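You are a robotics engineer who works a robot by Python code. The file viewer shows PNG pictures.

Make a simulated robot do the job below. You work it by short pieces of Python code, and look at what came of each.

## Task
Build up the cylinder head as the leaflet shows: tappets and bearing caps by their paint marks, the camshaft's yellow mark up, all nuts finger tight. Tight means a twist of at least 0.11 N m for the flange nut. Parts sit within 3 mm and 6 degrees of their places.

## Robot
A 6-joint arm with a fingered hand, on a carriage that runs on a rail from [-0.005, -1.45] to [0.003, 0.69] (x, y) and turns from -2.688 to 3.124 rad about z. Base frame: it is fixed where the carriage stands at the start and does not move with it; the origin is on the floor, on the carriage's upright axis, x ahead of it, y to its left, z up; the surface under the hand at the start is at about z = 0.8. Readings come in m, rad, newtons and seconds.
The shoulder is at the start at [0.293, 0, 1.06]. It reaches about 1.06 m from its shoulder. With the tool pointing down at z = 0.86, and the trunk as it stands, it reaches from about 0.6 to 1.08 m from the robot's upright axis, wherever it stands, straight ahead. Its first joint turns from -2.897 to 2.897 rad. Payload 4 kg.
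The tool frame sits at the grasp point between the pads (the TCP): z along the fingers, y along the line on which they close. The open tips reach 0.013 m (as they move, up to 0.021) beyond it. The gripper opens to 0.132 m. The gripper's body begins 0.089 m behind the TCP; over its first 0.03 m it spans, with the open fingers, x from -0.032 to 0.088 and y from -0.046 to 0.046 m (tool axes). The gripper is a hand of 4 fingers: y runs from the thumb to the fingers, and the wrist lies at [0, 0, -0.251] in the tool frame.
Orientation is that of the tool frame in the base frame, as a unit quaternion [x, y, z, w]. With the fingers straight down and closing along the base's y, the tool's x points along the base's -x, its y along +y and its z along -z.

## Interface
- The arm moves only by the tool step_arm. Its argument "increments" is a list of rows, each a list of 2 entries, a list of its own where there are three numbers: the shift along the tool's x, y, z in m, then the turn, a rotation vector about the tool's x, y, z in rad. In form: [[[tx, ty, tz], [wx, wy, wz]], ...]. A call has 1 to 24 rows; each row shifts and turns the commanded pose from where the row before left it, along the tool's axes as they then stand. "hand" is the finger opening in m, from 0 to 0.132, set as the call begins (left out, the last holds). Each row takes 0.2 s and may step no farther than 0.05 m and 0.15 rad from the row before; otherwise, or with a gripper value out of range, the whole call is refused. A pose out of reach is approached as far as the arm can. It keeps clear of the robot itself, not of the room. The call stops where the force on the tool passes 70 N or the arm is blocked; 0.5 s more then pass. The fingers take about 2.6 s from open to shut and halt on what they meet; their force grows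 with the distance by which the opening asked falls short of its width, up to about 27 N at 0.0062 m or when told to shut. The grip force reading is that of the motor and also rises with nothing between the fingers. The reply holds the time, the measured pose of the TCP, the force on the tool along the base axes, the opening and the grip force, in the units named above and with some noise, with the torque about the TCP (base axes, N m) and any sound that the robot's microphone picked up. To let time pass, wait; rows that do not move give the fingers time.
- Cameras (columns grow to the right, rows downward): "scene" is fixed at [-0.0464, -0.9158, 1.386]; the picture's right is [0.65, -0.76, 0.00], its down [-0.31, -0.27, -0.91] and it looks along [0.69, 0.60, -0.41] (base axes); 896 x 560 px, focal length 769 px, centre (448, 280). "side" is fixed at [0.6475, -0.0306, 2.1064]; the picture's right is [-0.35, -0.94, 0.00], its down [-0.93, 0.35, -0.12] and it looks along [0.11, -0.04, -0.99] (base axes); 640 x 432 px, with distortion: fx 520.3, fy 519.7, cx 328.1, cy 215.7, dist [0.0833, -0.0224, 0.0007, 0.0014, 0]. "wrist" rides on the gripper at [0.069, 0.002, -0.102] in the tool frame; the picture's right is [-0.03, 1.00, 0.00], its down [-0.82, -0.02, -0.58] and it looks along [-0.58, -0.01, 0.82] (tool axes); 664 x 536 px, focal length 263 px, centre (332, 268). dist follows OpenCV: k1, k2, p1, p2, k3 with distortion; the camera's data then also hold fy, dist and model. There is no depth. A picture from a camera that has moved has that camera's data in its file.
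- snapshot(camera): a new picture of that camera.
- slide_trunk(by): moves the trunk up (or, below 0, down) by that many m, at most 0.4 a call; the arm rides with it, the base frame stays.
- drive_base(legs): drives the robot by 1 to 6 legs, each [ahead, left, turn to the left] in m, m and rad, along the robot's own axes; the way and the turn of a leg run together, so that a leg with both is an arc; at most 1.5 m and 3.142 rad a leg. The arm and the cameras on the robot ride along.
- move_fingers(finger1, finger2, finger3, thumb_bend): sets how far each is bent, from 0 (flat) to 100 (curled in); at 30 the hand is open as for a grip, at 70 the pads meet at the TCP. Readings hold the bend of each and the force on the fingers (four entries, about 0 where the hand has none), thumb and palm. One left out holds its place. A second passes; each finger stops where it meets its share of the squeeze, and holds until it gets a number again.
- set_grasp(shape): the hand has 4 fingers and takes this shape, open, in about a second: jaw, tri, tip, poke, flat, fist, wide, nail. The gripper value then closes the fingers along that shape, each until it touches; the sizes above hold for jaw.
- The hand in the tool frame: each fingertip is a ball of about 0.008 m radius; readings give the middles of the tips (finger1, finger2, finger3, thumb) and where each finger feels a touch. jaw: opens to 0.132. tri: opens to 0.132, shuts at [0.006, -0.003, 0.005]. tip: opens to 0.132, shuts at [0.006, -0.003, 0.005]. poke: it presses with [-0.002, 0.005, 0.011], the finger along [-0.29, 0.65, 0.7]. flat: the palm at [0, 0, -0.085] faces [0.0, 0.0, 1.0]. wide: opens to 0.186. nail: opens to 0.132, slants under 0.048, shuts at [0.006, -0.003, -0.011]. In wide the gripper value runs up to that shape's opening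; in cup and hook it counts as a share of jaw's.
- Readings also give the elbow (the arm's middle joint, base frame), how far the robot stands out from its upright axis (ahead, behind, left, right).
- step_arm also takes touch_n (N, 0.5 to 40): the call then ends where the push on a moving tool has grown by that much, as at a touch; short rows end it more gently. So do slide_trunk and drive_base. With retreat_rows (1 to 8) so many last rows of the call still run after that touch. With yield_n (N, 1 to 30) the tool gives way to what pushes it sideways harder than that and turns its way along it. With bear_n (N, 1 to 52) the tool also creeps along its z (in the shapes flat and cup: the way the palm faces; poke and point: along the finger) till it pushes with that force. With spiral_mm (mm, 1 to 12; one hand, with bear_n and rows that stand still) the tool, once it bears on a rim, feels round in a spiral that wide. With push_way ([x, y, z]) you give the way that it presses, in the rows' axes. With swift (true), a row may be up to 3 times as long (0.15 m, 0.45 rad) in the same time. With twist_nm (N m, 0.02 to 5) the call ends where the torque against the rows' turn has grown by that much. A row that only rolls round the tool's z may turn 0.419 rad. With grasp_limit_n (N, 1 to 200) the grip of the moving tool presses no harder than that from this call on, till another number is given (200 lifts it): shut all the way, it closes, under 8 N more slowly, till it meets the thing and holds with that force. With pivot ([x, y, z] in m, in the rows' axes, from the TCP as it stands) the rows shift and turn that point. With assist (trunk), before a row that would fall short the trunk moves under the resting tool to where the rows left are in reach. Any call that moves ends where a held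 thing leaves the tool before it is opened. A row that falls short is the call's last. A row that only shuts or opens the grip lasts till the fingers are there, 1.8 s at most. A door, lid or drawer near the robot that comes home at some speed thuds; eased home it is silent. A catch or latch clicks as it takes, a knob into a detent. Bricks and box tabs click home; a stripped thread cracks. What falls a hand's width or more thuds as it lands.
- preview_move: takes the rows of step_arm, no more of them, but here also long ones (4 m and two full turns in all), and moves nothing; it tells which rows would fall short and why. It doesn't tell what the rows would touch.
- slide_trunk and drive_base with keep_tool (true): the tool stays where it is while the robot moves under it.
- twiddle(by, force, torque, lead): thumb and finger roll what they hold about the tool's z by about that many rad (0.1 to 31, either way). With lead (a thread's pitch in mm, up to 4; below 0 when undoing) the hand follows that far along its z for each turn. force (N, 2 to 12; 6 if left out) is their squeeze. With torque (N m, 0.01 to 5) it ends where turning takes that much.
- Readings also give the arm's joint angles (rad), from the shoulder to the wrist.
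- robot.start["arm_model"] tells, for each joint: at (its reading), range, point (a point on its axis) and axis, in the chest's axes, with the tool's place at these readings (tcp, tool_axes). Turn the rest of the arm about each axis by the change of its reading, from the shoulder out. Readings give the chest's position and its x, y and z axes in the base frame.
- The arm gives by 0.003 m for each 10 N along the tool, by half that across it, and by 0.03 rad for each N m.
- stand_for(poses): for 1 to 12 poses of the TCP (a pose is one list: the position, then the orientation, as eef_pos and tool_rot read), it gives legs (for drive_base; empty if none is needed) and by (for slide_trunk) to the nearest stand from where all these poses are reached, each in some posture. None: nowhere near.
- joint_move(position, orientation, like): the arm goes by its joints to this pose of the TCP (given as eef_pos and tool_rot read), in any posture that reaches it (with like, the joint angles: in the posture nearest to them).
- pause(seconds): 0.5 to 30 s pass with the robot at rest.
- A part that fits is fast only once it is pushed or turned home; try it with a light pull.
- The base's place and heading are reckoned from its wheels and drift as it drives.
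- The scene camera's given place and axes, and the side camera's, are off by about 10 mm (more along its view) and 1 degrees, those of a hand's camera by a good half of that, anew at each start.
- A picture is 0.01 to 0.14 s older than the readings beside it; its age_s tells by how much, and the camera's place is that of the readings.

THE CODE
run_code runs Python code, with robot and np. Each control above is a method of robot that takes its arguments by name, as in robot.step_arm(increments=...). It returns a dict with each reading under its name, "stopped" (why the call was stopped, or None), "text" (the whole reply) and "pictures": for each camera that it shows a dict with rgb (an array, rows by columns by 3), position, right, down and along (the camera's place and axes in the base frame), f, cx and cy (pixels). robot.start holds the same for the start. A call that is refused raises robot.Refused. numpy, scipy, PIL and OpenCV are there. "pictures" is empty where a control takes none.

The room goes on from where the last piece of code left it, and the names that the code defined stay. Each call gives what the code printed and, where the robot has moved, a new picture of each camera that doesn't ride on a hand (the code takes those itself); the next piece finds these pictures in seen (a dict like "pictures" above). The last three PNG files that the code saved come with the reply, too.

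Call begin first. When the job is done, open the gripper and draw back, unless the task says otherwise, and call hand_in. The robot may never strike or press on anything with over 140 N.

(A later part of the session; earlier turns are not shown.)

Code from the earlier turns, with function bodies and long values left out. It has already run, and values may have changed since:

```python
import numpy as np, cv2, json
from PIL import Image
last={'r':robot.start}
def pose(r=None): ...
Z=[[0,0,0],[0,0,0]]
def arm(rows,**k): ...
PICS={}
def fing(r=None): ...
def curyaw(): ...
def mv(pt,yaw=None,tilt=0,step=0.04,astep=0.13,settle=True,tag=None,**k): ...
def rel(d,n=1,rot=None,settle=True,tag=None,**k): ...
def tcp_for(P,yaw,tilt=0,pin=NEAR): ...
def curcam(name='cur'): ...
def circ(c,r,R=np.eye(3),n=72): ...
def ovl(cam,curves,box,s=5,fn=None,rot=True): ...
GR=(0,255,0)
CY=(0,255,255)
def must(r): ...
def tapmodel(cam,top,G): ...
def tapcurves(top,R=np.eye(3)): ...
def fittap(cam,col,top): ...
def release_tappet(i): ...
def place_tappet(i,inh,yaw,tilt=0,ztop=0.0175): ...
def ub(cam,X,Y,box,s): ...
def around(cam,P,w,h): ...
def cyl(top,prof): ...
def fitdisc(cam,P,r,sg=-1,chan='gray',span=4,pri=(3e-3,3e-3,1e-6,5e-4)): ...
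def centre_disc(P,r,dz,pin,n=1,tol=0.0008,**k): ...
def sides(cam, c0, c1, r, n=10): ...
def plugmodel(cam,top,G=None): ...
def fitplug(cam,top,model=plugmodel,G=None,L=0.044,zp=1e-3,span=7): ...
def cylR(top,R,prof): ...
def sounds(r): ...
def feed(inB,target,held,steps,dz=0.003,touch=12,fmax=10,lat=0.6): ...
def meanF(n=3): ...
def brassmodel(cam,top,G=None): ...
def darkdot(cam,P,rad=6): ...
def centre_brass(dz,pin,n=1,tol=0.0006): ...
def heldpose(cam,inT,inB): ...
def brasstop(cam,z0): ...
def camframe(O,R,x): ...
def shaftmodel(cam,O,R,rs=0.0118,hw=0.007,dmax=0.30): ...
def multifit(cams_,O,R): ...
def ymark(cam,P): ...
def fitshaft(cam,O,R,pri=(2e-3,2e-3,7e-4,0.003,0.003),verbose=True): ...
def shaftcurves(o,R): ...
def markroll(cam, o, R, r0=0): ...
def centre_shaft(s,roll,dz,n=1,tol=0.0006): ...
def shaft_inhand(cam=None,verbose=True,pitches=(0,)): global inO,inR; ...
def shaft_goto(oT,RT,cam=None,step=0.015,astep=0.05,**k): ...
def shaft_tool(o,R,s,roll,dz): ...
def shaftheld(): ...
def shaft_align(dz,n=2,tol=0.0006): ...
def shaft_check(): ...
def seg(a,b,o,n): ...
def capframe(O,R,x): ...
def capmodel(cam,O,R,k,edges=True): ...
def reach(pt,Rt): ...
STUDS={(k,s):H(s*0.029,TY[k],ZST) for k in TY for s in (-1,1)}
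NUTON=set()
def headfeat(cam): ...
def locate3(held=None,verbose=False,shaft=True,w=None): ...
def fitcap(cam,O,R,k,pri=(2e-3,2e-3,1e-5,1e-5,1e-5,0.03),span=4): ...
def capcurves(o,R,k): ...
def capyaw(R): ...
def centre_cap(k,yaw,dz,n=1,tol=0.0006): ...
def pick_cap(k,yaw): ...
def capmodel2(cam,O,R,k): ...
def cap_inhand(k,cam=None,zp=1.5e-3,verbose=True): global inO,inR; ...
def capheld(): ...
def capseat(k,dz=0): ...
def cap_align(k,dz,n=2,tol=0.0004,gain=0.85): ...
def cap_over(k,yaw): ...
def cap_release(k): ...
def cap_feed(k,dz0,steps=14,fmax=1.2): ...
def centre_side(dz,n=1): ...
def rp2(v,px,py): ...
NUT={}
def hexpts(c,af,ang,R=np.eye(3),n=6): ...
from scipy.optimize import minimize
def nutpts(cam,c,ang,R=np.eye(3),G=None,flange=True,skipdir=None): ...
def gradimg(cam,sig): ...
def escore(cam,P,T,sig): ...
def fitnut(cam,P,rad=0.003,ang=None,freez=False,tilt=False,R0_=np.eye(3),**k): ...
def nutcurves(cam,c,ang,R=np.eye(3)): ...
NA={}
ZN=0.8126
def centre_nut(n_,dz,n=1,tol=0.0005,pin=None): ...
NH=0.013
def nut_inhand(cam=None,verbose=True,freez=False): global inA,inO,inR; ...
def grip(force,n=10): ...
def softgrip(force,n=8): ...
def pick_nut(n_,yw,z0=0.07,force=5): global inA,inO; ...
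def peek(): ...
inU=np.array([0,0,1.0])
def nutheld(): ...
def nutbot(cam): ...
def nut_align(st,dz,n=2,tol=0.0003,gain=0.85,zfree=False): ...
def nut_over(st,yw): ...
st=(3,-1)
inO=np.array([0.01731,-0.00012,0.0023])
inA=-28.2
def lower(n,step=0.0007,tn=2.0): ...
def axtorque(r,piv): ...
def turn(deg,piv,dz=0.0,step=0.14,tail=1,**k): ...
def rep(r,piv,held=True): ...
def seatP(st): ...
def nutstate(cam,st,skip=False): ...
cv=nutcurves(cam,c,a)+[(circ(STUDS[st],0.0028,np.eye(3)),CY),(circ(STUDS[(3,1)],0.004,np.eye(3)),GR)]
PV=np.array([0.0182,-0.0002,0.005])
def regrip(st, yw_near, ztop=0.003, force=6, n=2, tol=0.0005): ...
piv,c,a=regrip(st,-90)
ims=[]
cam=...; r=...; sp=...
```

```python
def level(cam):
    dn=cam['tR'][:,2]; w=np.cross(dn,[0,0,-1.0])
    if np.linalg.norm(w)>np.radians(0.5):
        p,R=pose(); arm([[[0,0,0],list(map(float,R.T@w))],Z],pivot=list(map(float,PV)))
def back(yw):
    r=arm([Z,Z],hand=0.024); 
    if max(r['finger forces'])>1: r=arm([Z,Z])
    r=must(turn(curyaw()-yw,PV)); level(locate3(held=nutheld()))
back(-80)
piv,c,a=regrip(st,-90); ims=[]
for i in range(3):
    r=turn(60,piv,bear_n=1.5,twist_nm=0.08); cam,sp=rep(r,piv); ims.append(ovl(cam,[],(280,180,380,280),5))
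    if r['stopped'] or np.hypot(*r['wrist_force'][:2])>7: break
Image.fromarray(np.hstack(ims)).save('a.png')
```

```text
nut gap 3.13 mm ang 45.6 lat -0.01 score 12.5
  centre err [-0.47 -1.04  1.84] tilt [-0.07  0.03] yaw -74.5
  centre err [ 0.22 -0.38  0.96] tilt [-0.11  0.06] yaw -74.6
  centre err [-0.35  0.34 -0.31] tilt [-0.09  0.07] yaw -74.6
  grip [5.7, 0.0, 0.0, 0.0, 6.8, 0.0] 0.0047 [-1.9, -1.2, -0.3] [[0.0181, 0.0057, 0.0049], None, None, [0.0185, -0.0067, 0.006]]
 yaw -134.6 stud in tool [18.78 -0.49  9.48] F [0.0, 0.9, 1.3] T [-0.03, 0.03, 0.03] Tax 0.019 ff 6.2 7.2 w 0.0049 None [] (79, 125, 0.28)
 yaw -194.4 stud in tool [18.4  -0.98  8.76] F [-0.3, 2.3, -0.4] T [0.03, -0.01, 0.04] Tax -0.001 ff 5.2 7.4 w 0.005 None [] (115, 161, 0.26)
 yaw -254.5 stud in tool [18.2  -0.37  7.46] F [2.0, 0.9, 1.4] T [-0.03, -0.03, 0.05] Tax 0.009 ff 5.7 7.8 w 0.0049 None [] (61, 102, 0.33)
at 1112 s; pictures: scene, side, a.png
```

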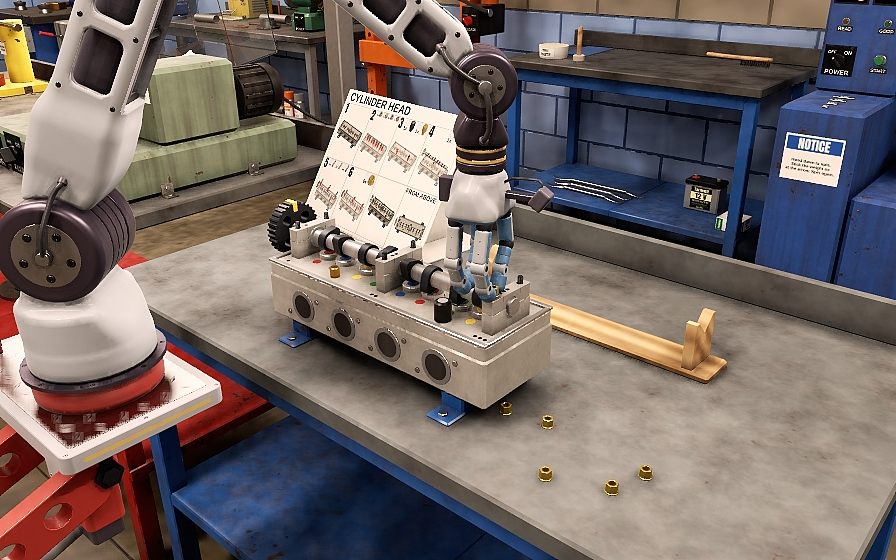

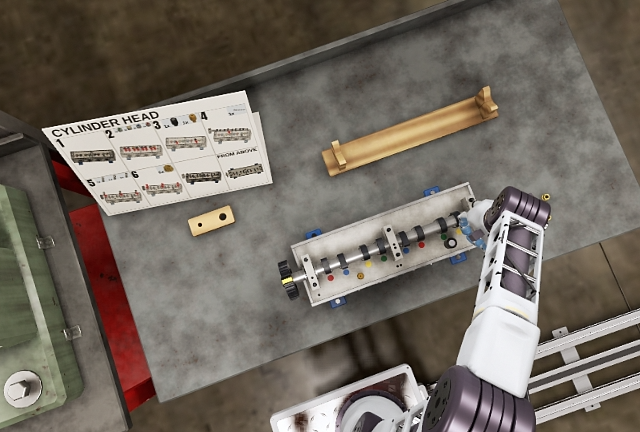

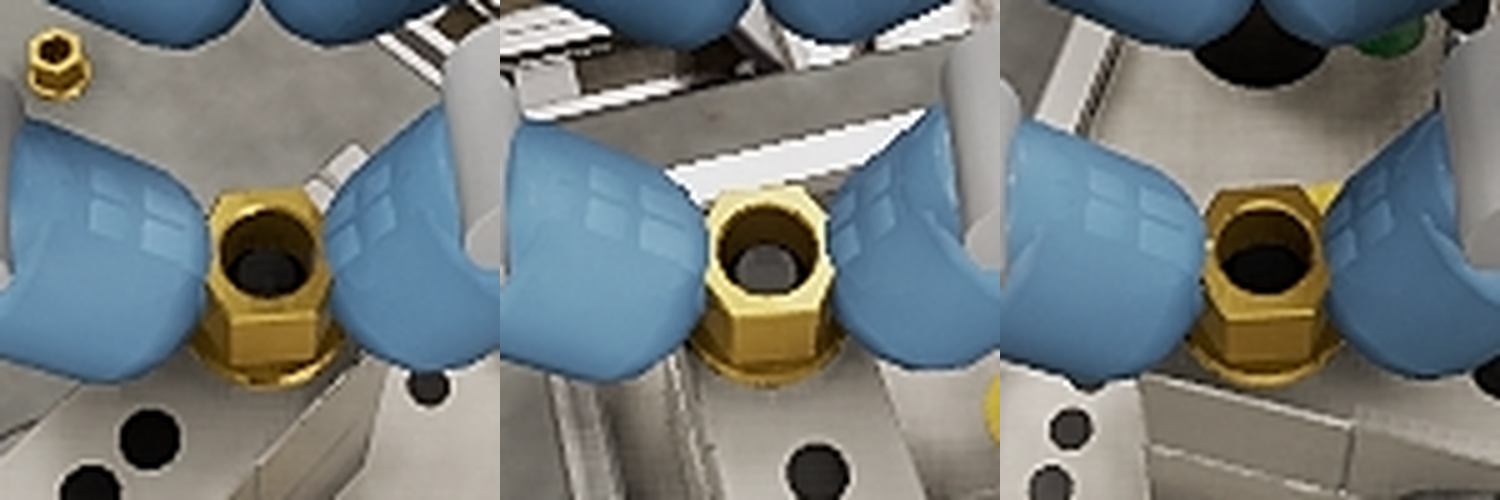

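```python
ims=[]
for k in range(5):
    back(-80); piv,c,a=regrip(st,-90,n=1); gap=c[2]-seatP(st)[2]
    if gap<0.0007: break
    r=turn(180,piv,bear_n=1.5,twist_nm=0.08); cam,sp=rep(r,piv); ims.append(ovl(cam,[],(280,180,380,280),3))
    if r['stopped'] or np.hypot(*r['wrist_force'][:2])>7: break
Image.fromarray(np.hstack(ims)).save('a.png')
```

```text
nut gap 2.40 mm ang 47.4 lat 0.12 score 12.6
  centre err [ 0.16 -0.47  1.1 ] tilt [-0.11  0.19] yaw -72.5
  centre err [ 0.32 -0.21  1.2 ] tilt [-0.14  0.14] yaw -72.6
  grip [6.7, 0.1, 0.1, 0.0, 5.7, 0.1] 0.0047 [0.8, 0.9, 0.0] [[0.0182, 0.0066, 0.0063], None, None, [0.0186, -0.0061, 0.0049]]
 yaw -252.4 stud in tool [17.23 -0.34  6.25] F [-1.6, 1.1, 2.4] T [-0.07, 0.01, -0.02] Tax 0.002 ff 8.3 6.1 w 0.0042 None [] (58, 89, 0.28)
  nut gap 1.94 mm ang 52.3 lat -0.03 score 12.5
  centre err [0.33 0.   1.32] tilt [-0.33  0.17] yaw -67.8
  centre err [0.02 0.04 0.34] tilt [-0.36  0.06] yaw -68.0
  grip [5.4, 0.0, 0.1, 0.1, 4.5, 0.1] 0.0067 [1.8, 0.1, 0.1] [[0.0183, 0.0056, 0.0046], None, None, [0.0179, -0.0072, 0.0052]]
 yaw -248.0 stud in tool [17.8  -0.81  5.17] F [-0.4, -0.9, 2.0] T [-0.06, -0.04, 0.01] Tax 0.023 ff 5.8 5.7 w 0.0066 None [] (51, 81, 0.21)
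  nut gap 1.25 mm ang 58.1 lat 0.15 score 12.4
  centre err [ 0.32 -0.11  1.73] tilt [0.08 0.04] yaw -61.8
  centre err [ 0.6  -0.35  0.18] tilt [0.01 0.04] yaw -62.1
  grip [4.9, 0.0, 0.0, 0.0, 4.5, 0.1] 0.0081 [0.1, -0.1, 0.5] [[0.0183, 0.0061, 0.0043], None, None, [0.0178, -0.006, 0.0056]]
 yaw -242.3 stud in tool [16.65 -0.29  4.46] F [-0.2, 0.8, 3.0] T [-0.03, -0.01, 0.02] Tax 0.017 ff 6.7 5.4 w 0.0068 None [] (45, 68, 0.27)
  nut gap 0.64 mm ang 2.7 lat 0.07 score 12.8
  centre err [-1.63  2.26  2.17] tilt [ 0.29 -0.3 ] yaw -117.1
  centre err [-0.42 -0.08  0.25] tilt [ 0.3  -0.33] yaw -116.9
  grip [4.9, 0.0, 0.0, 0.1, 5.8, 0.0] 0.0053 [-1.3, -1.0, 1.4] [[0.018, 0.0052, 0.0044], None, None, [0.0179, -0.0071, 0.0057]]
at 1176 s; pictures: scene, side, a.png
```

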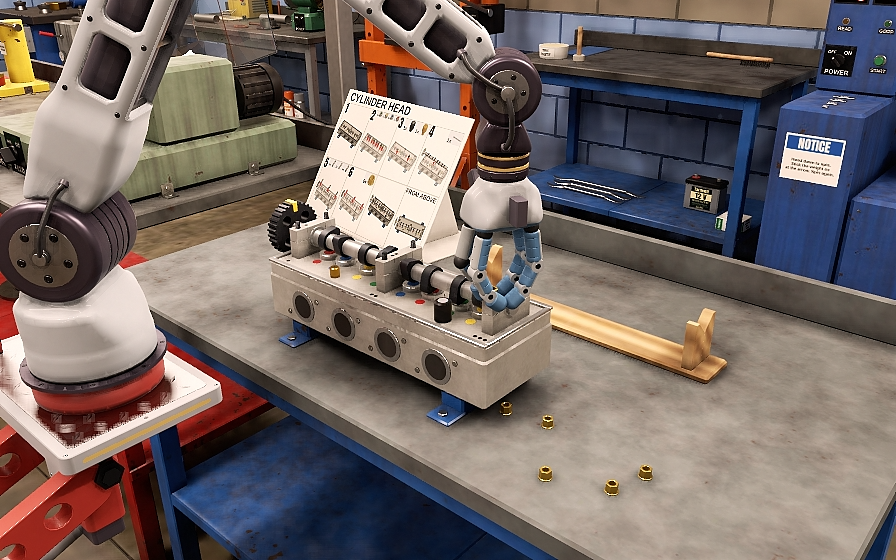

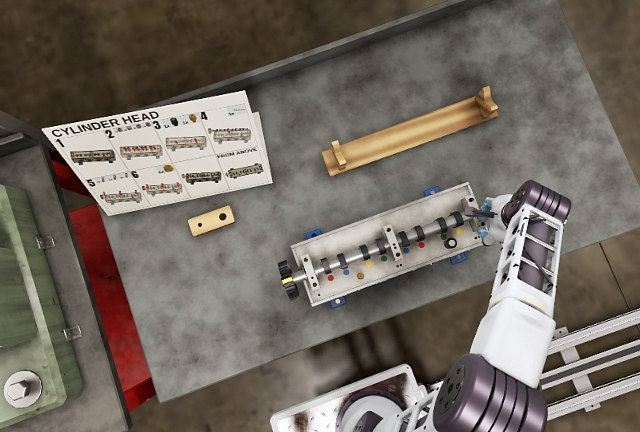

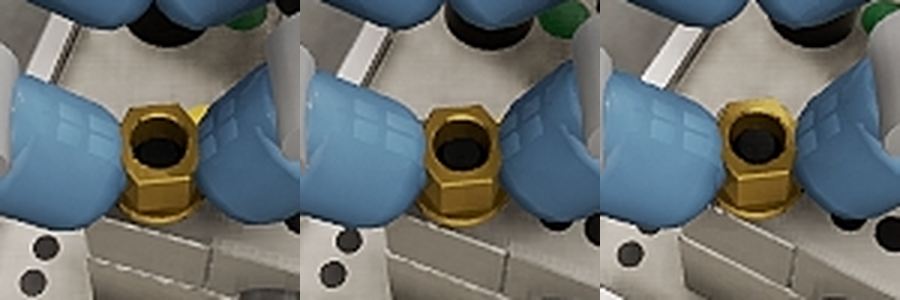

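```python
def meanT(piv,n=4):
    T=[];F=[]
    for i in range(n):
        r=arm([Z]); T.append(r['torque']); F.append(r['wrist_force'])
    p,R=pose(); T=np.mean(T,0); F=np.mean(F,0); return (T-np.cross(R@piv,F))[2],F
r=softgrip(12); print(r['finger forces'],meanT(piv))
ims=[]
for i in range(5):
    r=turn(30,piv,dz=0.00125*30/360,step=0.09,twist_nm=0.10); cam,sp=rep(r,piv); ims.append(ovl(cam,[],(280,180,380,280),3))
    t,F=meanT(piv,2); print('   mean',round(t,3),np.round(F,1))
    if r['stopped'] or np.hypot(*F[:2])>7 or t>0.08: break
Image.fromarray(np.hstack(ims)).save('a.png')
```

```text
[10.4, 0.0, 0.0, 0.0, 11.6, 0.0] (np.float64(-0.0028989014308285), array([-2.05 , -1.025,  0.025]))
 yaw -147.4 stud in tool [17.67  0.38  7.19] F [0.0, -3.4, 0.4] T [-0.07, 0.01, -0.02] Tax 0.03 ff 13.0 9.5 w 0.0049 None [] (86, 137, 0.32)
   mean 0.008 [ 0.7 -3.1 -0.4]
code47:6: RuntimeWarning: invalid value encountered in sqrt
  o=v*(r/D)+sg*s*np.sqrt(1-(r/D)**2); P=c0+np.linspace(0,1,n)[:,None]*(c1-c0)+r*o; out.append((P,np.tile(o,(n,1)),np.tile(a,(n,1))))
 yaw -177.1 stud in tool [18.   -0.41  6.96] F [-0.1, 0.2, 0.0] T [0.02, 0.03, 0.01] Tax 0.006 ff 11.7 11.7 w 0.0049 None [] (122, 184, 0.25)
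   mean 0.031 [ 0.1 -0.6 -0.3]
 yaw -207.3 stud in tool [17.83 -0.77  6.61] F [-0.4, -0.6, 0.3] T [-0.04, -0.01, -0.01] Tax 0.003 ff 13.1 11.9 w 0.0049 None [] (72, 133, 0.36)
   mean -0.004 [ 0.2 -1.1  0.5]
 yaw -237.2 stud in tool [17.9  -1.03  5.88] F [3.3, -2.5, 0.9] T [0.06, 0.03, 0.01] Tax -0.013 ff 11.2 11.5 w 0.0049 None [] (43, 90, 0.41)
   mean 0.024 [ 2.4 -3.4  0.4]
 yaw -267.2 stud in tool [17.94 -0.81  5.85] F [0.1, -3.4, 0.1] T [0.02, -0.02, 0.03] Tax 0.033 ff 11.4 11.5 w 0.0054 None [] (77, 112, 0.25)
   mean -0.012 [ 1.  -4.  -0.9]
at 1190 s; pictures: scene, side, a.png
```

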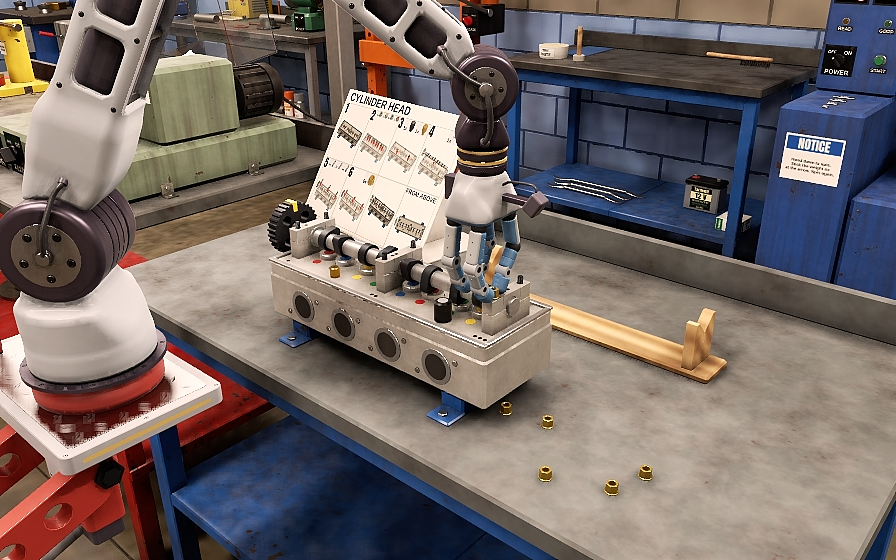

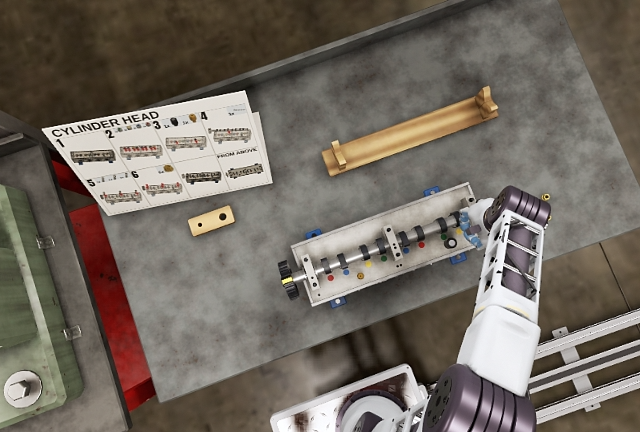

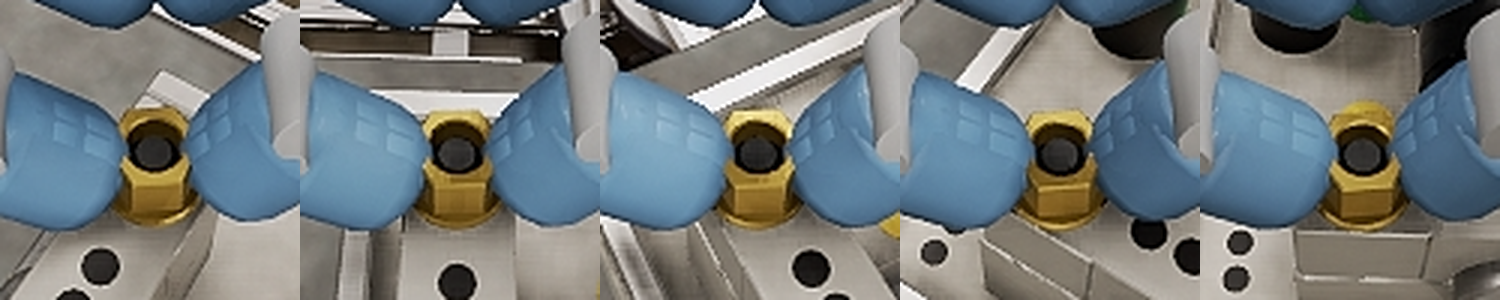

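```python
def back(yw):
    r=arm([Z,Z],hand=0.024); 
    if max(r['finger forces'])>1: r=arm([Z,Z])
    r=must(turn(curyaw()-yw,PV,dz=-0.0005)); level(locate3(held=nutheld()))
back(-85); piv,c,a=regrip(st,-90,force=12)
ims=[]
for i in range(6):
    r=turn(30,piv,dz=0.00125*30/360,step=0.09,twist_nm=0.10); cam,sp=rep(r,piv); ims.append(ovl(cam,[],(280,180,380,280),3))
    t,F=meanT(piv,2); print('   mean',round(t,3),np.round(F,1))
    if r['stopped'] or np.hypot(*F[:2])>7 or t>0.08 or curyaw()<-250: break
Image.fromarray(np.hstack(ims)).save('a.png')
```

```text
nut gap 0.16 mm ang 37.2 lat 0.08 score 13.0
  centre err [ 1.49 -1.14 -0.35] tilt [0.03 0.11] yaw -82.9
  centre err [-0.43 -0.39 -0.23] tilt [-0.04  0.1 ] yaw -82.9
  centre err [ 0.3  0.4 -0.2] tilt [-0.03  0.12] yaw -82.9
  grip [10.7, 0.0, 0.0, 0.0, 10.7, 0.1] 0.0048 [-0.2, 0.1, -0.2] [[0.0181, 0.0066, 0.0042], None, None, [0.0184, -0.0068, 0.0046]]
 yaw -113.0 stud in tool [18.73 -0.42  6.15] F [-0.5, 0.8, 0.8] T [-0.03, 0.01, 0.03] Tax 0.016 ff 10.7 11.9 w 0.0047 None [] (83, 133, 0.3)
   mean -0.008 [-0.4  2.2 -0.5]
 yaw -142.9 stud in tool [18.52 -0.72  6.24] F [-1.7, 1.6, 0.0] T [0.03, 0.03, 0.03] Tax -0.013 ff 10.3 11.5 w 0.0047 None [] (90, 134, 0.27)
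   mean -0.007 [-1.4  1.8  0.1]
 yaw -172.9 stud in tool [18.22 -1.04  6.42] F [-0.6, -0.1, 0.0] T [0.01, 0.03, 0.02] Tax 0.021 ff 10.7 10.8 w 0.0047 None [] (129, 185, 0.24)
   mean 0.031 [-1.4 -0.5  0.3]
 yaw -202.8 stud in tool [17.73 -0.89  6.28] F [-3.1, 1.7, 0.9] T [-0.04, 0.03, -0.01] Tax -0.016 ff 11.9 11.4 w 0.0046 None [] (89, 138, 0.32)
   mean 0.033 [-3.6  2.   0.5]
 yaw -232.7 stud in tool [17.77 -0.72  6.44] F [-1.5, 1.3, -0.4] T [0.02, 0.02, 0.05] Tax 0.058 ff 11.2 10.7 w 0.0044 None [] (58, 104, 0.34)
   mean 0.024 [-1.8  1.6  0.1]
 yaw -263.2 stud in tool [17.87  0.48  5.41] F [-2.1, 0.9, 0.0] T [0.03, 0.05, -0.02] Tax 0.017 ff 11.8 9.9 w 0.0043 None [] (72, 107, 0.23)
   mean 0.016 [-1.8  0.6  0.2]
at 1215 s; pictures: scene, side, a.png
```

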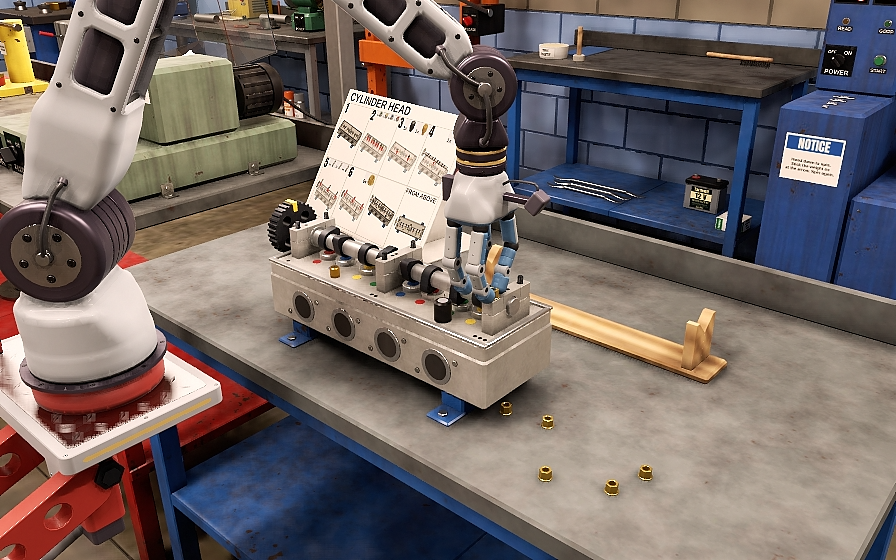

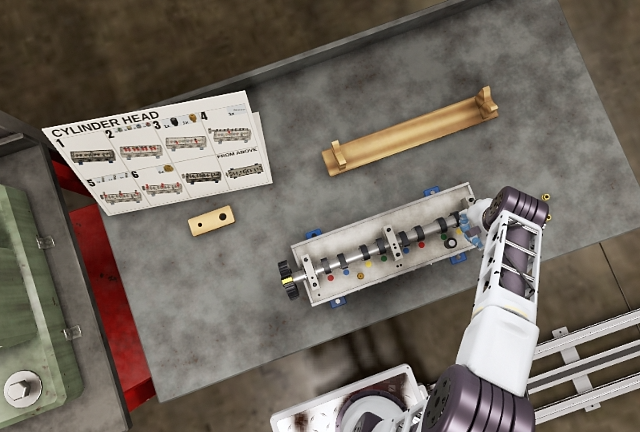

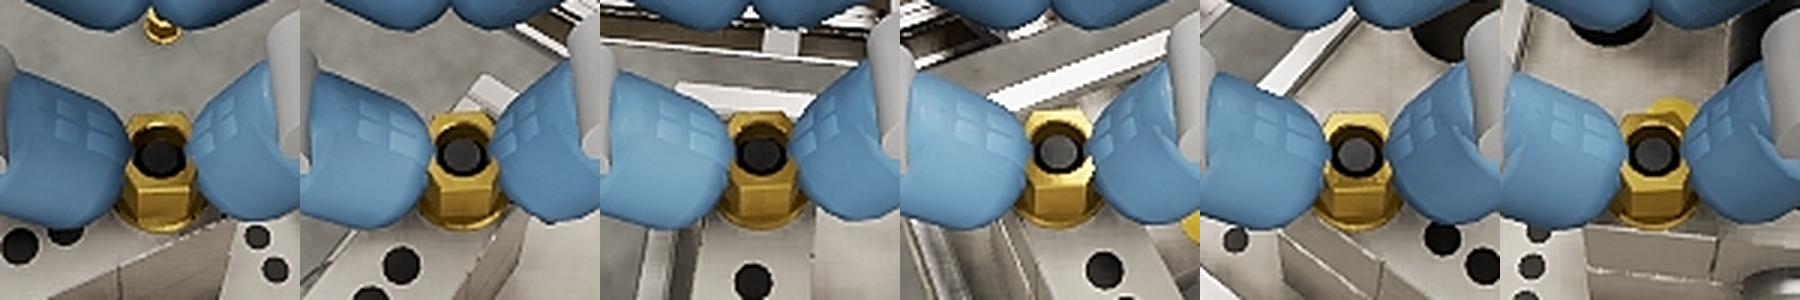

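```python
def steps(piv,ymin,deg=30,tw=0.10,tlim=0.07):
    global cam
    ims=[]; hit=False
    while curyaw()-deg>ymin:
        r=turn(deg,piv,dz=0.00125*deg/360,step=0.09,twist_nm=tw); 
        t,F=meanT(piv,2); ff=last['r']['finger forces']; print('   yaw %.1f T %.3f'%(curyaw(),t),np.round(F,1),ff[0],ff[4],last['r']['width'],(r['stopped'] or '')[:60],sounds(r))
        ims.append(ovl(curcam(),[],(290,190,370,270),3))
        if r['stopped'] or np.hypot(*F[:2])>7 or t>tlim or F[2]>6: hit=True; break
    if ims: Image.fromarray(np.hstack(ims)).save('a.png')
    return hit
back(-85); piv,c,a=regrip(st,-90,force=12,ztop=0.0033)
steps(piv,-275)
```

```text
nut gap -0.49 mm ang 39.4 lat 0.07 score 13.3
  centre err [-1.48 -0.24 -0.25] tilt [0.08 0.03] yaw -80.9
  centre err [-0.1  -0.24 -0.26] tilt [-0.02  0.07] yaw -80.9
  grip [11.1, 0.0, 0.0, 0.0, 10.7, 0.0] 0.0063 [0.2, 0.1, -0.5] [[0.0184, 0.0059, 0.0052], None, None, [0.0171, -0.0069, 0.0052]]
   yaw -110.8 T 0.035 [1.  0.4 0. ] 12.0 11.2 0.0064  []
   yaw -141.0 T 0.033 [2.4 0.  0.6] 11.4 10.5 0.0068  []
   yaw -170.7 T 0.098 [1.  0.  0.3] 12.0 11.2 0.0064  []
at 1233 s; pictures: scene, side, a.png
```

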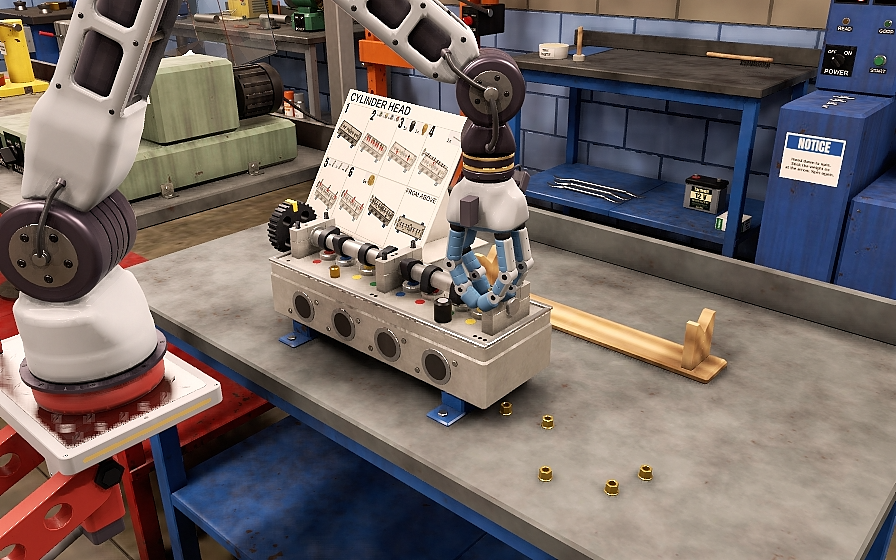

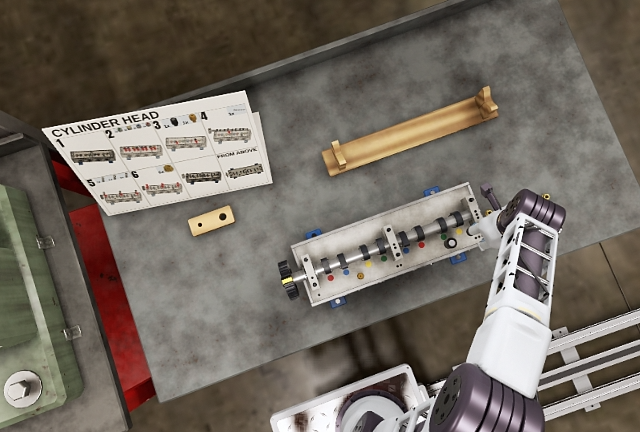

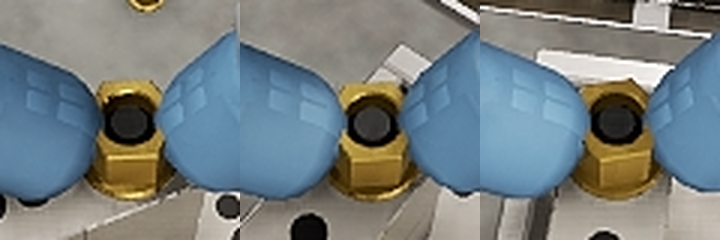

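```python
print(meanT(piv,6))
r=softgrip(20); print(r['finger forces'],meanT(piv,6)); ims=[ovl(curcam(),[],(290,190,370,270),3)]
for i in range(8):
    r=turn(5,piv,step=0.045); t,F=meanT(piv,6); ff=last['r']['finger forces']; print('   yaw %.1f T %.3f'%(curyaw(),t),np.round(F,1),ff[0],ff[4],last['r']['width'],(r['stopped'] or '')[:60],sounds(r),last['r']['touch'])
    ims.append(ovl(curcam(),[],(290,190,370,270),3))
    if t>0.16: break
Image.fromarray(np.hstack(ims)).save('a.png')
```

```text
(np.float64(0.08392467824736763), array([ 0.8167, -0.7333, -0.2833]))
[18.6, 0.0, 0.1, 0.0, 18.3, 0.0] (np.float64(0.08520750670219725), array([ 0.0333, -0.1   ,  0.2   ]))
   yaw -175.6 T 0.077 [ 1.8 -2.1  0. ] 20.9 18.4 0.0062  [] [[0.0176, 0.0058, 0.0055], None, None, [0.0197, -0.008, 0.0048]]
   yaw -180.7 T 0.114 [ 2.8 -0.7 -0.1] 20.5 19.3 0.0062  [] [[0.0188, 0.006, 0.0049], None, None, [0.0188, -0.0081, 0.0052]]
   yaw -185.7 T 0.107 [ 1.2 -1.6 -0.5] 20.8 18.9 0.0062  [] [[0.0181, 0.0058, 0.0045], None, None, [0.0186, -0.0082, 0.0052]]
   yaw -190.6 T 0.116 [ 0.2 -0.4 -0.1] 20.4 19.9 0.0062  [] [[0.0179, 0.0061, 0.0048], None, None, [0.0196, -0.0082, 0.0052]]
   yaw -195.5 T 0.153 [1.6 1.6 0.2] 19.5 21.4 0.0062  [] [[0.0171, 0.0067, 0.0053], None, None, [0.0192, -0.0078, 0.0052]]
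   yaw -200.7 T 0.146 [ 1.6 -1.9 -0.4] 21.6 19.6 0.0062  [] [[0.0168, 0.0052, 0.0058], None, None, [0.0197, -0.008, 0.0049]]
   yaw -205.5 T 0.181 [ 0.8 -2.4 -0.4] 22.3 20.1 0.0062  [] [[0.0165, 0.0061, 0.0047], None, None, [0.0187, -0.0083, 0.0047]]
at 1266 s; pictures: scene, side, a.png
```

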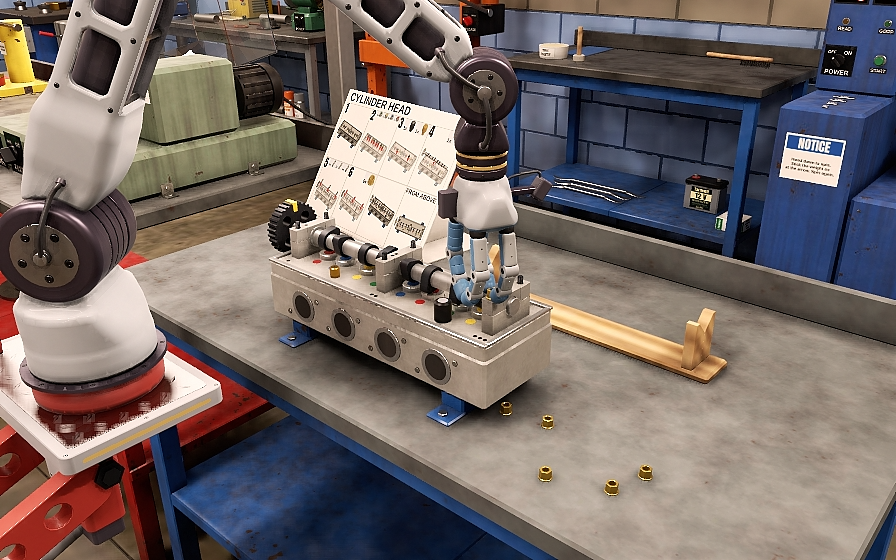

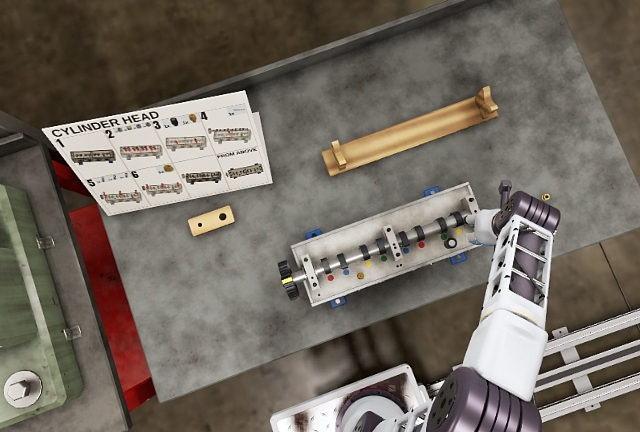

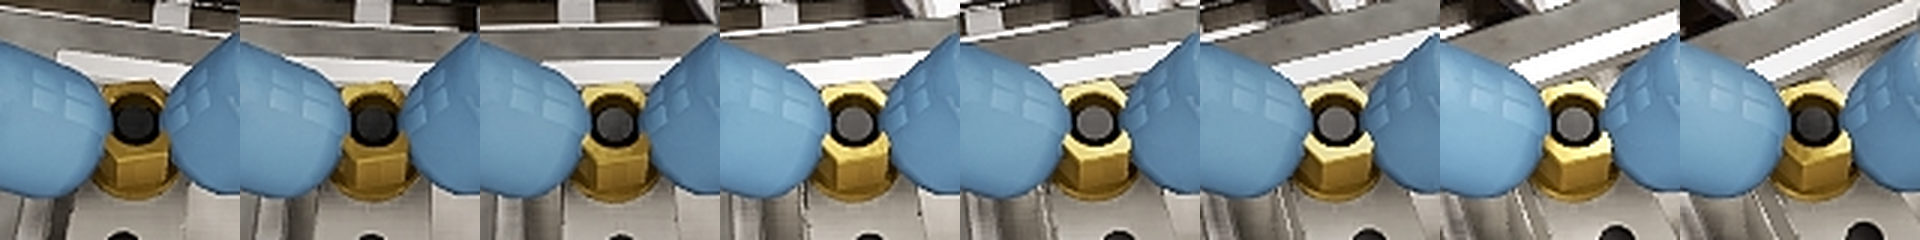

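```python
print(meanT(piv,8))
r=arm([Z,Z],hand=0.024); fing(); print('free',meanT(piv,6))
must(rel([0,0,0.02],n=4,touch_n=5)); must(mv(tcp_for(STUDS[st]+[0,0,0.028],-90,0),-90,0))
cam=locate3(); c,a=nutstate(cam,st); FINAL={st:(c[2]-seatP(st)[2],a)}
ovl(cam,nutcurves(cam,c,a),around(cam,c,60,45),8,fn='a.png'); Image.fromarray(cam['rgb'][::-1,::-1]).save('b.png')
print(NUT,NA)
```

```text
(np.float64(0.17955989399220645), array([ 0.7875, -2.775 , -0.225 ]))
 w 0.0248 g 0.0 tip bend [63.0, 63.0, 63.0, 62.0] tips [[18.0, 20.3, 4.2], [-17.8, 19.4, 4.8], [-18.2, -20.1, 5.8], [18.9, -19.6, 5.1]] ff [0.0, 0.1, 0.1, 0.0, 0.0, 0.0]
free (np.float64(0.011791659083533591), array([-0.0167,  0.    , -0.15  ]))
  nut gap -0.32 mm ang 49.8 lat 0.15 score 13.0
{'A': array([ 0.7081, -0.5248,  0.8126]), 'B': array([ 0.6585, -0.4578,  0.8128]), 'C': array([ 0.6484, -0.6031,  0.8128]), 'D': array([ 0.5998, -0.5868,  0.8128]), 'E': array([ 0.5703, -0.5151,  0.8128]), 'F': array([ 0.6482, -0.3993,  0.8128])} {'A': np.float64(30.859593221295025), 'B': np.float64(8.423449927704718), 'C': np.float64(46.891666317168855), 'D': np.float64(45.29083152489162), 'E': np.float64(21.833448368569055), 'F': np.float64(43.403728136536884)}
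at 1281 s; pictures: scene, side, a.png, b.png
```

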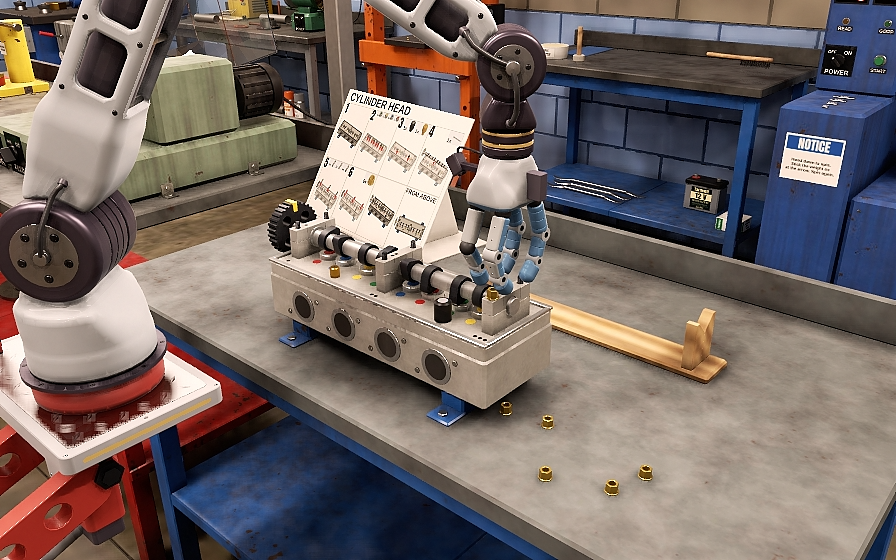

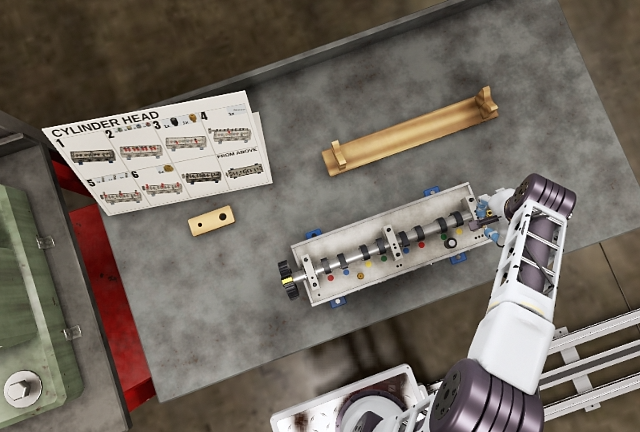

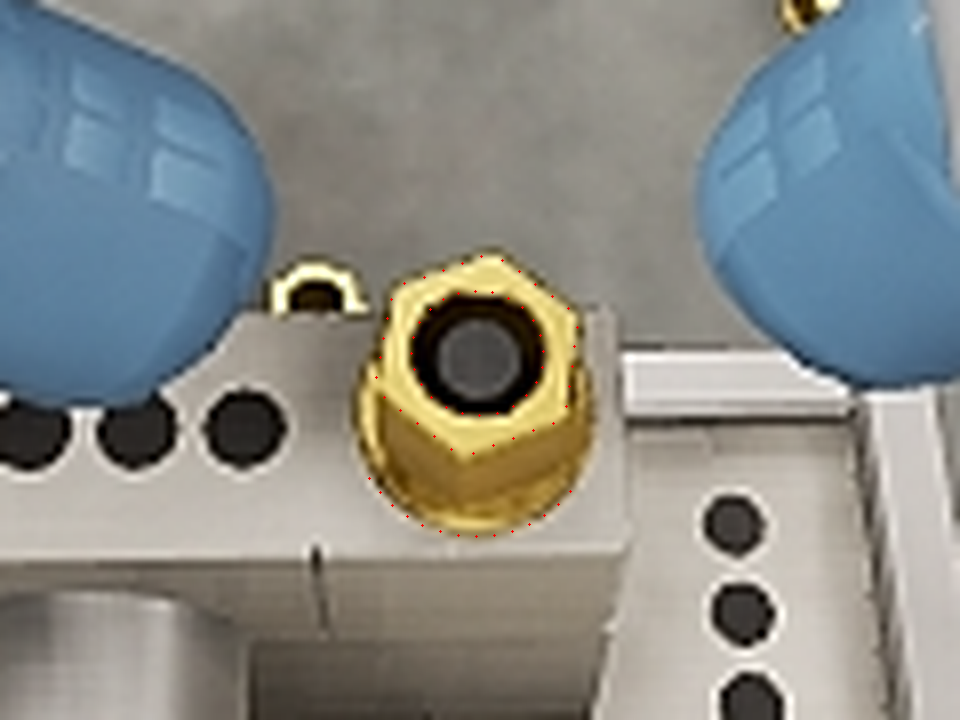

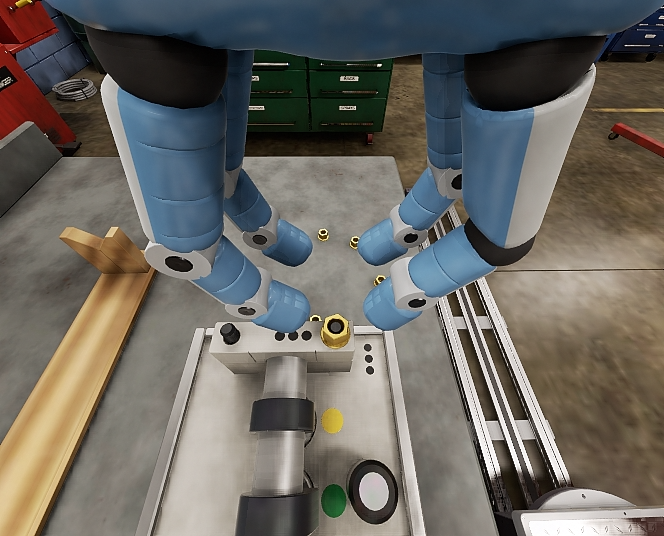

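```python
PN2=np.array([0.0183,-0.0002,0.005])
def pick_nut(n_,yw_near,z0=0.07,force=6,transit=1.04):
    global inO,inA,inU
    yw=yw_near+((NA[n_]-yw_near+30)%60-30); p,R=pose()
    if p[2]<transit-0.002: must(rel([0,0,transit-p[2]],n=4,settle=False))
    T=tcp_for(NUT[n_],yw,0,PN2); must(mv([T[0],T[1],transit],yw,0,hand=0.024,settle=False))
    must(mv(T+[0,0,z0],yw,0,settle=False)); must(mv(T+[0,0,0.018],yw,0,touch_n=4))
    cam=curcam(); c,a,_,s=fitnut(cam,np.array([*NUT[n_][:2],ZN])); print(c,a,s); NUT[n_]=c; NA[n_]=a
    yw=yw+((a-yw+30)%60-30); must(mv(tcp_for(c+[0,0,0.014],yw,0,PN2),yw,0))
    centre_nut(n_,0.014,pin=PN2); must(rel([0,0,-0.011],n=3,touch_n=3)); cam,c,a=centre_nut(n_,0.001,n=2,pin=PN2)
    dz=c[2]-0.0025-(cam['tp']+cam['tR']@PN2)[2]; rel([0,0,dz],n=3,touch_n=3); cam0,c,a=centre_nut(n_,-0.0025,n=1,tol=0.001,pin=PN2)
    ims=[ovl(cam0,nutcurves(cam0,c,a),(280,185,380,275),4)]
    arm([Z,Z],hand=0.015,grasp_limit_n=force); softgrip(force); print(last['r']['finger forces'],last['r'].get('touch'))
    inO=cam0['tR'].T@(c-cam0['tp']); inU=np.array([0,0,1.]); inA=(a-np.degrees(np.arctan2(cam0['tR'][1,1],cam0['tR'][0,1])))%60; print(' before',np.round(inO*1000,2),inA)
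    ok=min(last['r']['finger forces'][0],last['r']['finger forces'][4])>2
    if ok:
        must(rel([0,0,0.02],n=4)); cam,c,a,R=nut_inhand(); inO=cam['tR'].T@(c-cam['tp']); ims.append(ovl(cam,nutcurves(cam,c,a,R),(280,185,380,275),4)); print(last['r']['finger forces'],last['r'].get('touch'))
        ok=min(last['r']['finger forces'][0],last['r']['finger forces'][4])>2
    PICS['pick']=np.hstack(ims); Image.fromarray(PICS['pick']).save('a.png')
    if not ok: raise RuntimeError('nut not held')
pick_nut('C',-70)
```

```text
[ 0.6482 -0.6027  0.8126] 45.63259008643921 14.92
 err [-0.52  0.93 -0.53] 28.8 14.92
 err [-0.48 -0.76  0.15] 29.5 15.3
 err [-0.53 -0.56 -2.72] 29.4 15.09
 err [-0.17 -0.25 -0.03] 29.0 14.83
 err [-0.22 -0.03 -0.12] 29.0 14.8
[5.8, 0.1, 0.0, 0.1, 5.7, 0.0] [[0.0187, 0.0075, 0.0056], None, None, [0.0191, -0.005, 0.0052]]
 before [18.33 -0.41  2.62] 29.04927031909626
 nut in hand [18.08 -0.11  2.62] flat 28.7 tilt [-3.2 -0.4] 13.66
[5.6, 0.0, 0.1, 0.0, 5.6, 0.0] [[0.019, 0.0072, 0.0056], None, None, [0.0186, -0.0054, 0.0047]]
at 1295 s; pictures: scene, side, a.png
```

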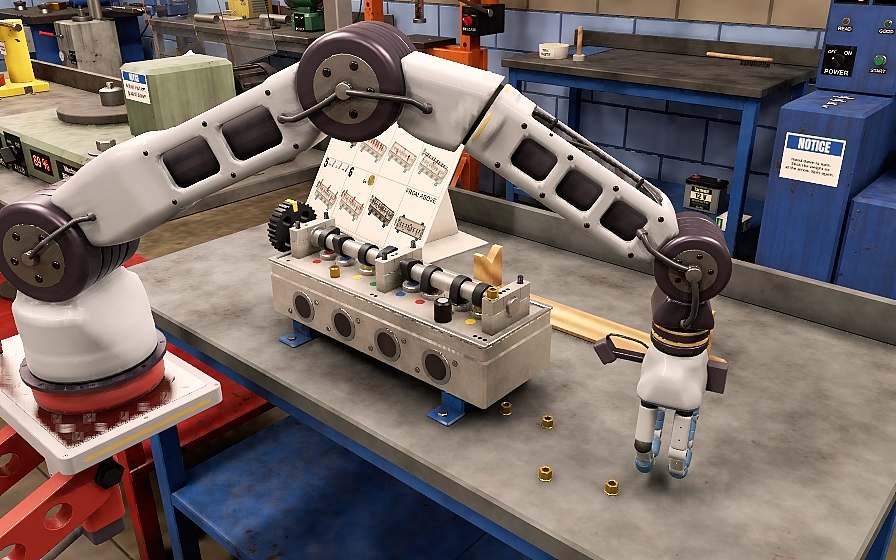

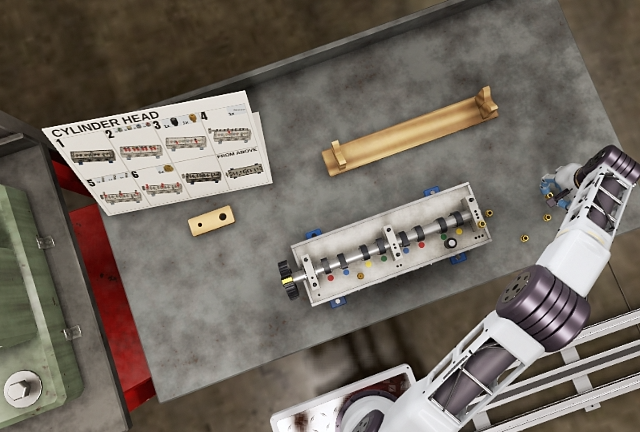

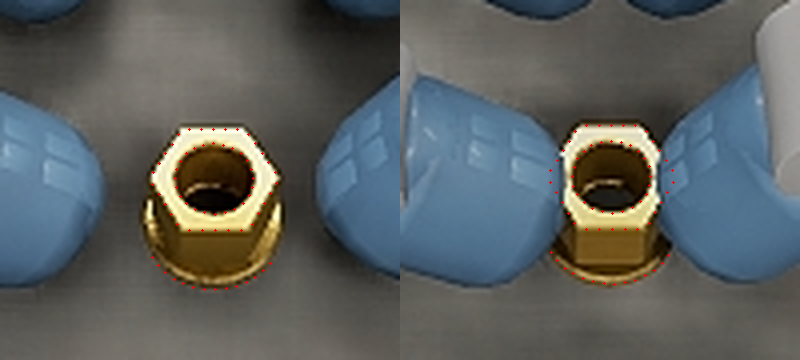

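```python
def nut_over(st,yw):
    global inO
    p,R=pose(); must(rel([0,0,1.04-p[2]],n=6,settle=False))
    must(mv(tcp_for(STUDS[st]+[0,0,0.055],yw,0,inO),yw,0)); cam,c,a,R=nut_inhand(); inO=cam['tR'].T@(c-cam['tp'])
    nut_align(st,0.02,n=1); level(locate3(held=nutheld())); nut_align(st,0.007,n=1); cam=nut_align(st,0.002,n=4,tol=0.0005,gain=0.7)
    _,c,a,R=nut_inhand(cam); print(last['r']['finger forces'])
    cv=nutcurves(cam,c,a,R)+[(circ(STUDS[st]-[0,0,0.0098],0.004,np.eye(3)),CY),(circ(STUDS[(st[0],-st[1])],0.004,np.eye(3)),GR)]
    ovl(cam,cv,(200,160,460,300),5,fn='a.png'); Image.fromarray(cam['rgb'][::-1,::-1]).save('b.png')
    return cam
st=(3,1); cam=nut_over(st,20); print(last['r']['joint angles'],last['r']["joints allow a turn about the tool's z of"])
```

```text
nut in hand [18.13  0.05  2.62] flat 28.9 tilt [ 1.  -2.2] 10.43
 nut err [ -0.33   0.35 -24.01] [ 0.23 -0.29] (112, 175, 0.24)
 nut err [ 0.68 -0.55 -2.76] [ 0.21 -0.39] (143, 207, 0.24)
 nut err [  0.68  -0.54 -15.76] [ 0.22 -0.4 ] (143, 207, 0.24)
 nut err [-0.26  0.35 -2.72] [ 0.21 -0.32] (151, 219, 0.25)
 nut err [-0.26  0.36 -7.72] [ 0.21 -0.32] (149, 219, 0.25)
 nut err [-0.26  0.36 -1.21] [ 0.2  -0.32] (150, 214, 0.24)
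 nut err [ 0.44 -0.53 -0.33] [ 0.26 -0.31] (151, 208, 0.23)
 nut err [-0.41  0.28 -0.24] [ 0.26 -0.31] (140, 203, 0.23)
 nut in hand [18.09  1.08  2.63] flat 28.3 tilt [-1.4 -3.7] 10.33
[5.9, 0.0, 0.0, 0.0, 5.9, 0.0]
[0.721, 0.471, 0.0, 1.681, 0.0, 0.997, -2.637] [5.585, -0.349]
at 1303 s; pictures: scene, side, a.png, b.png
```

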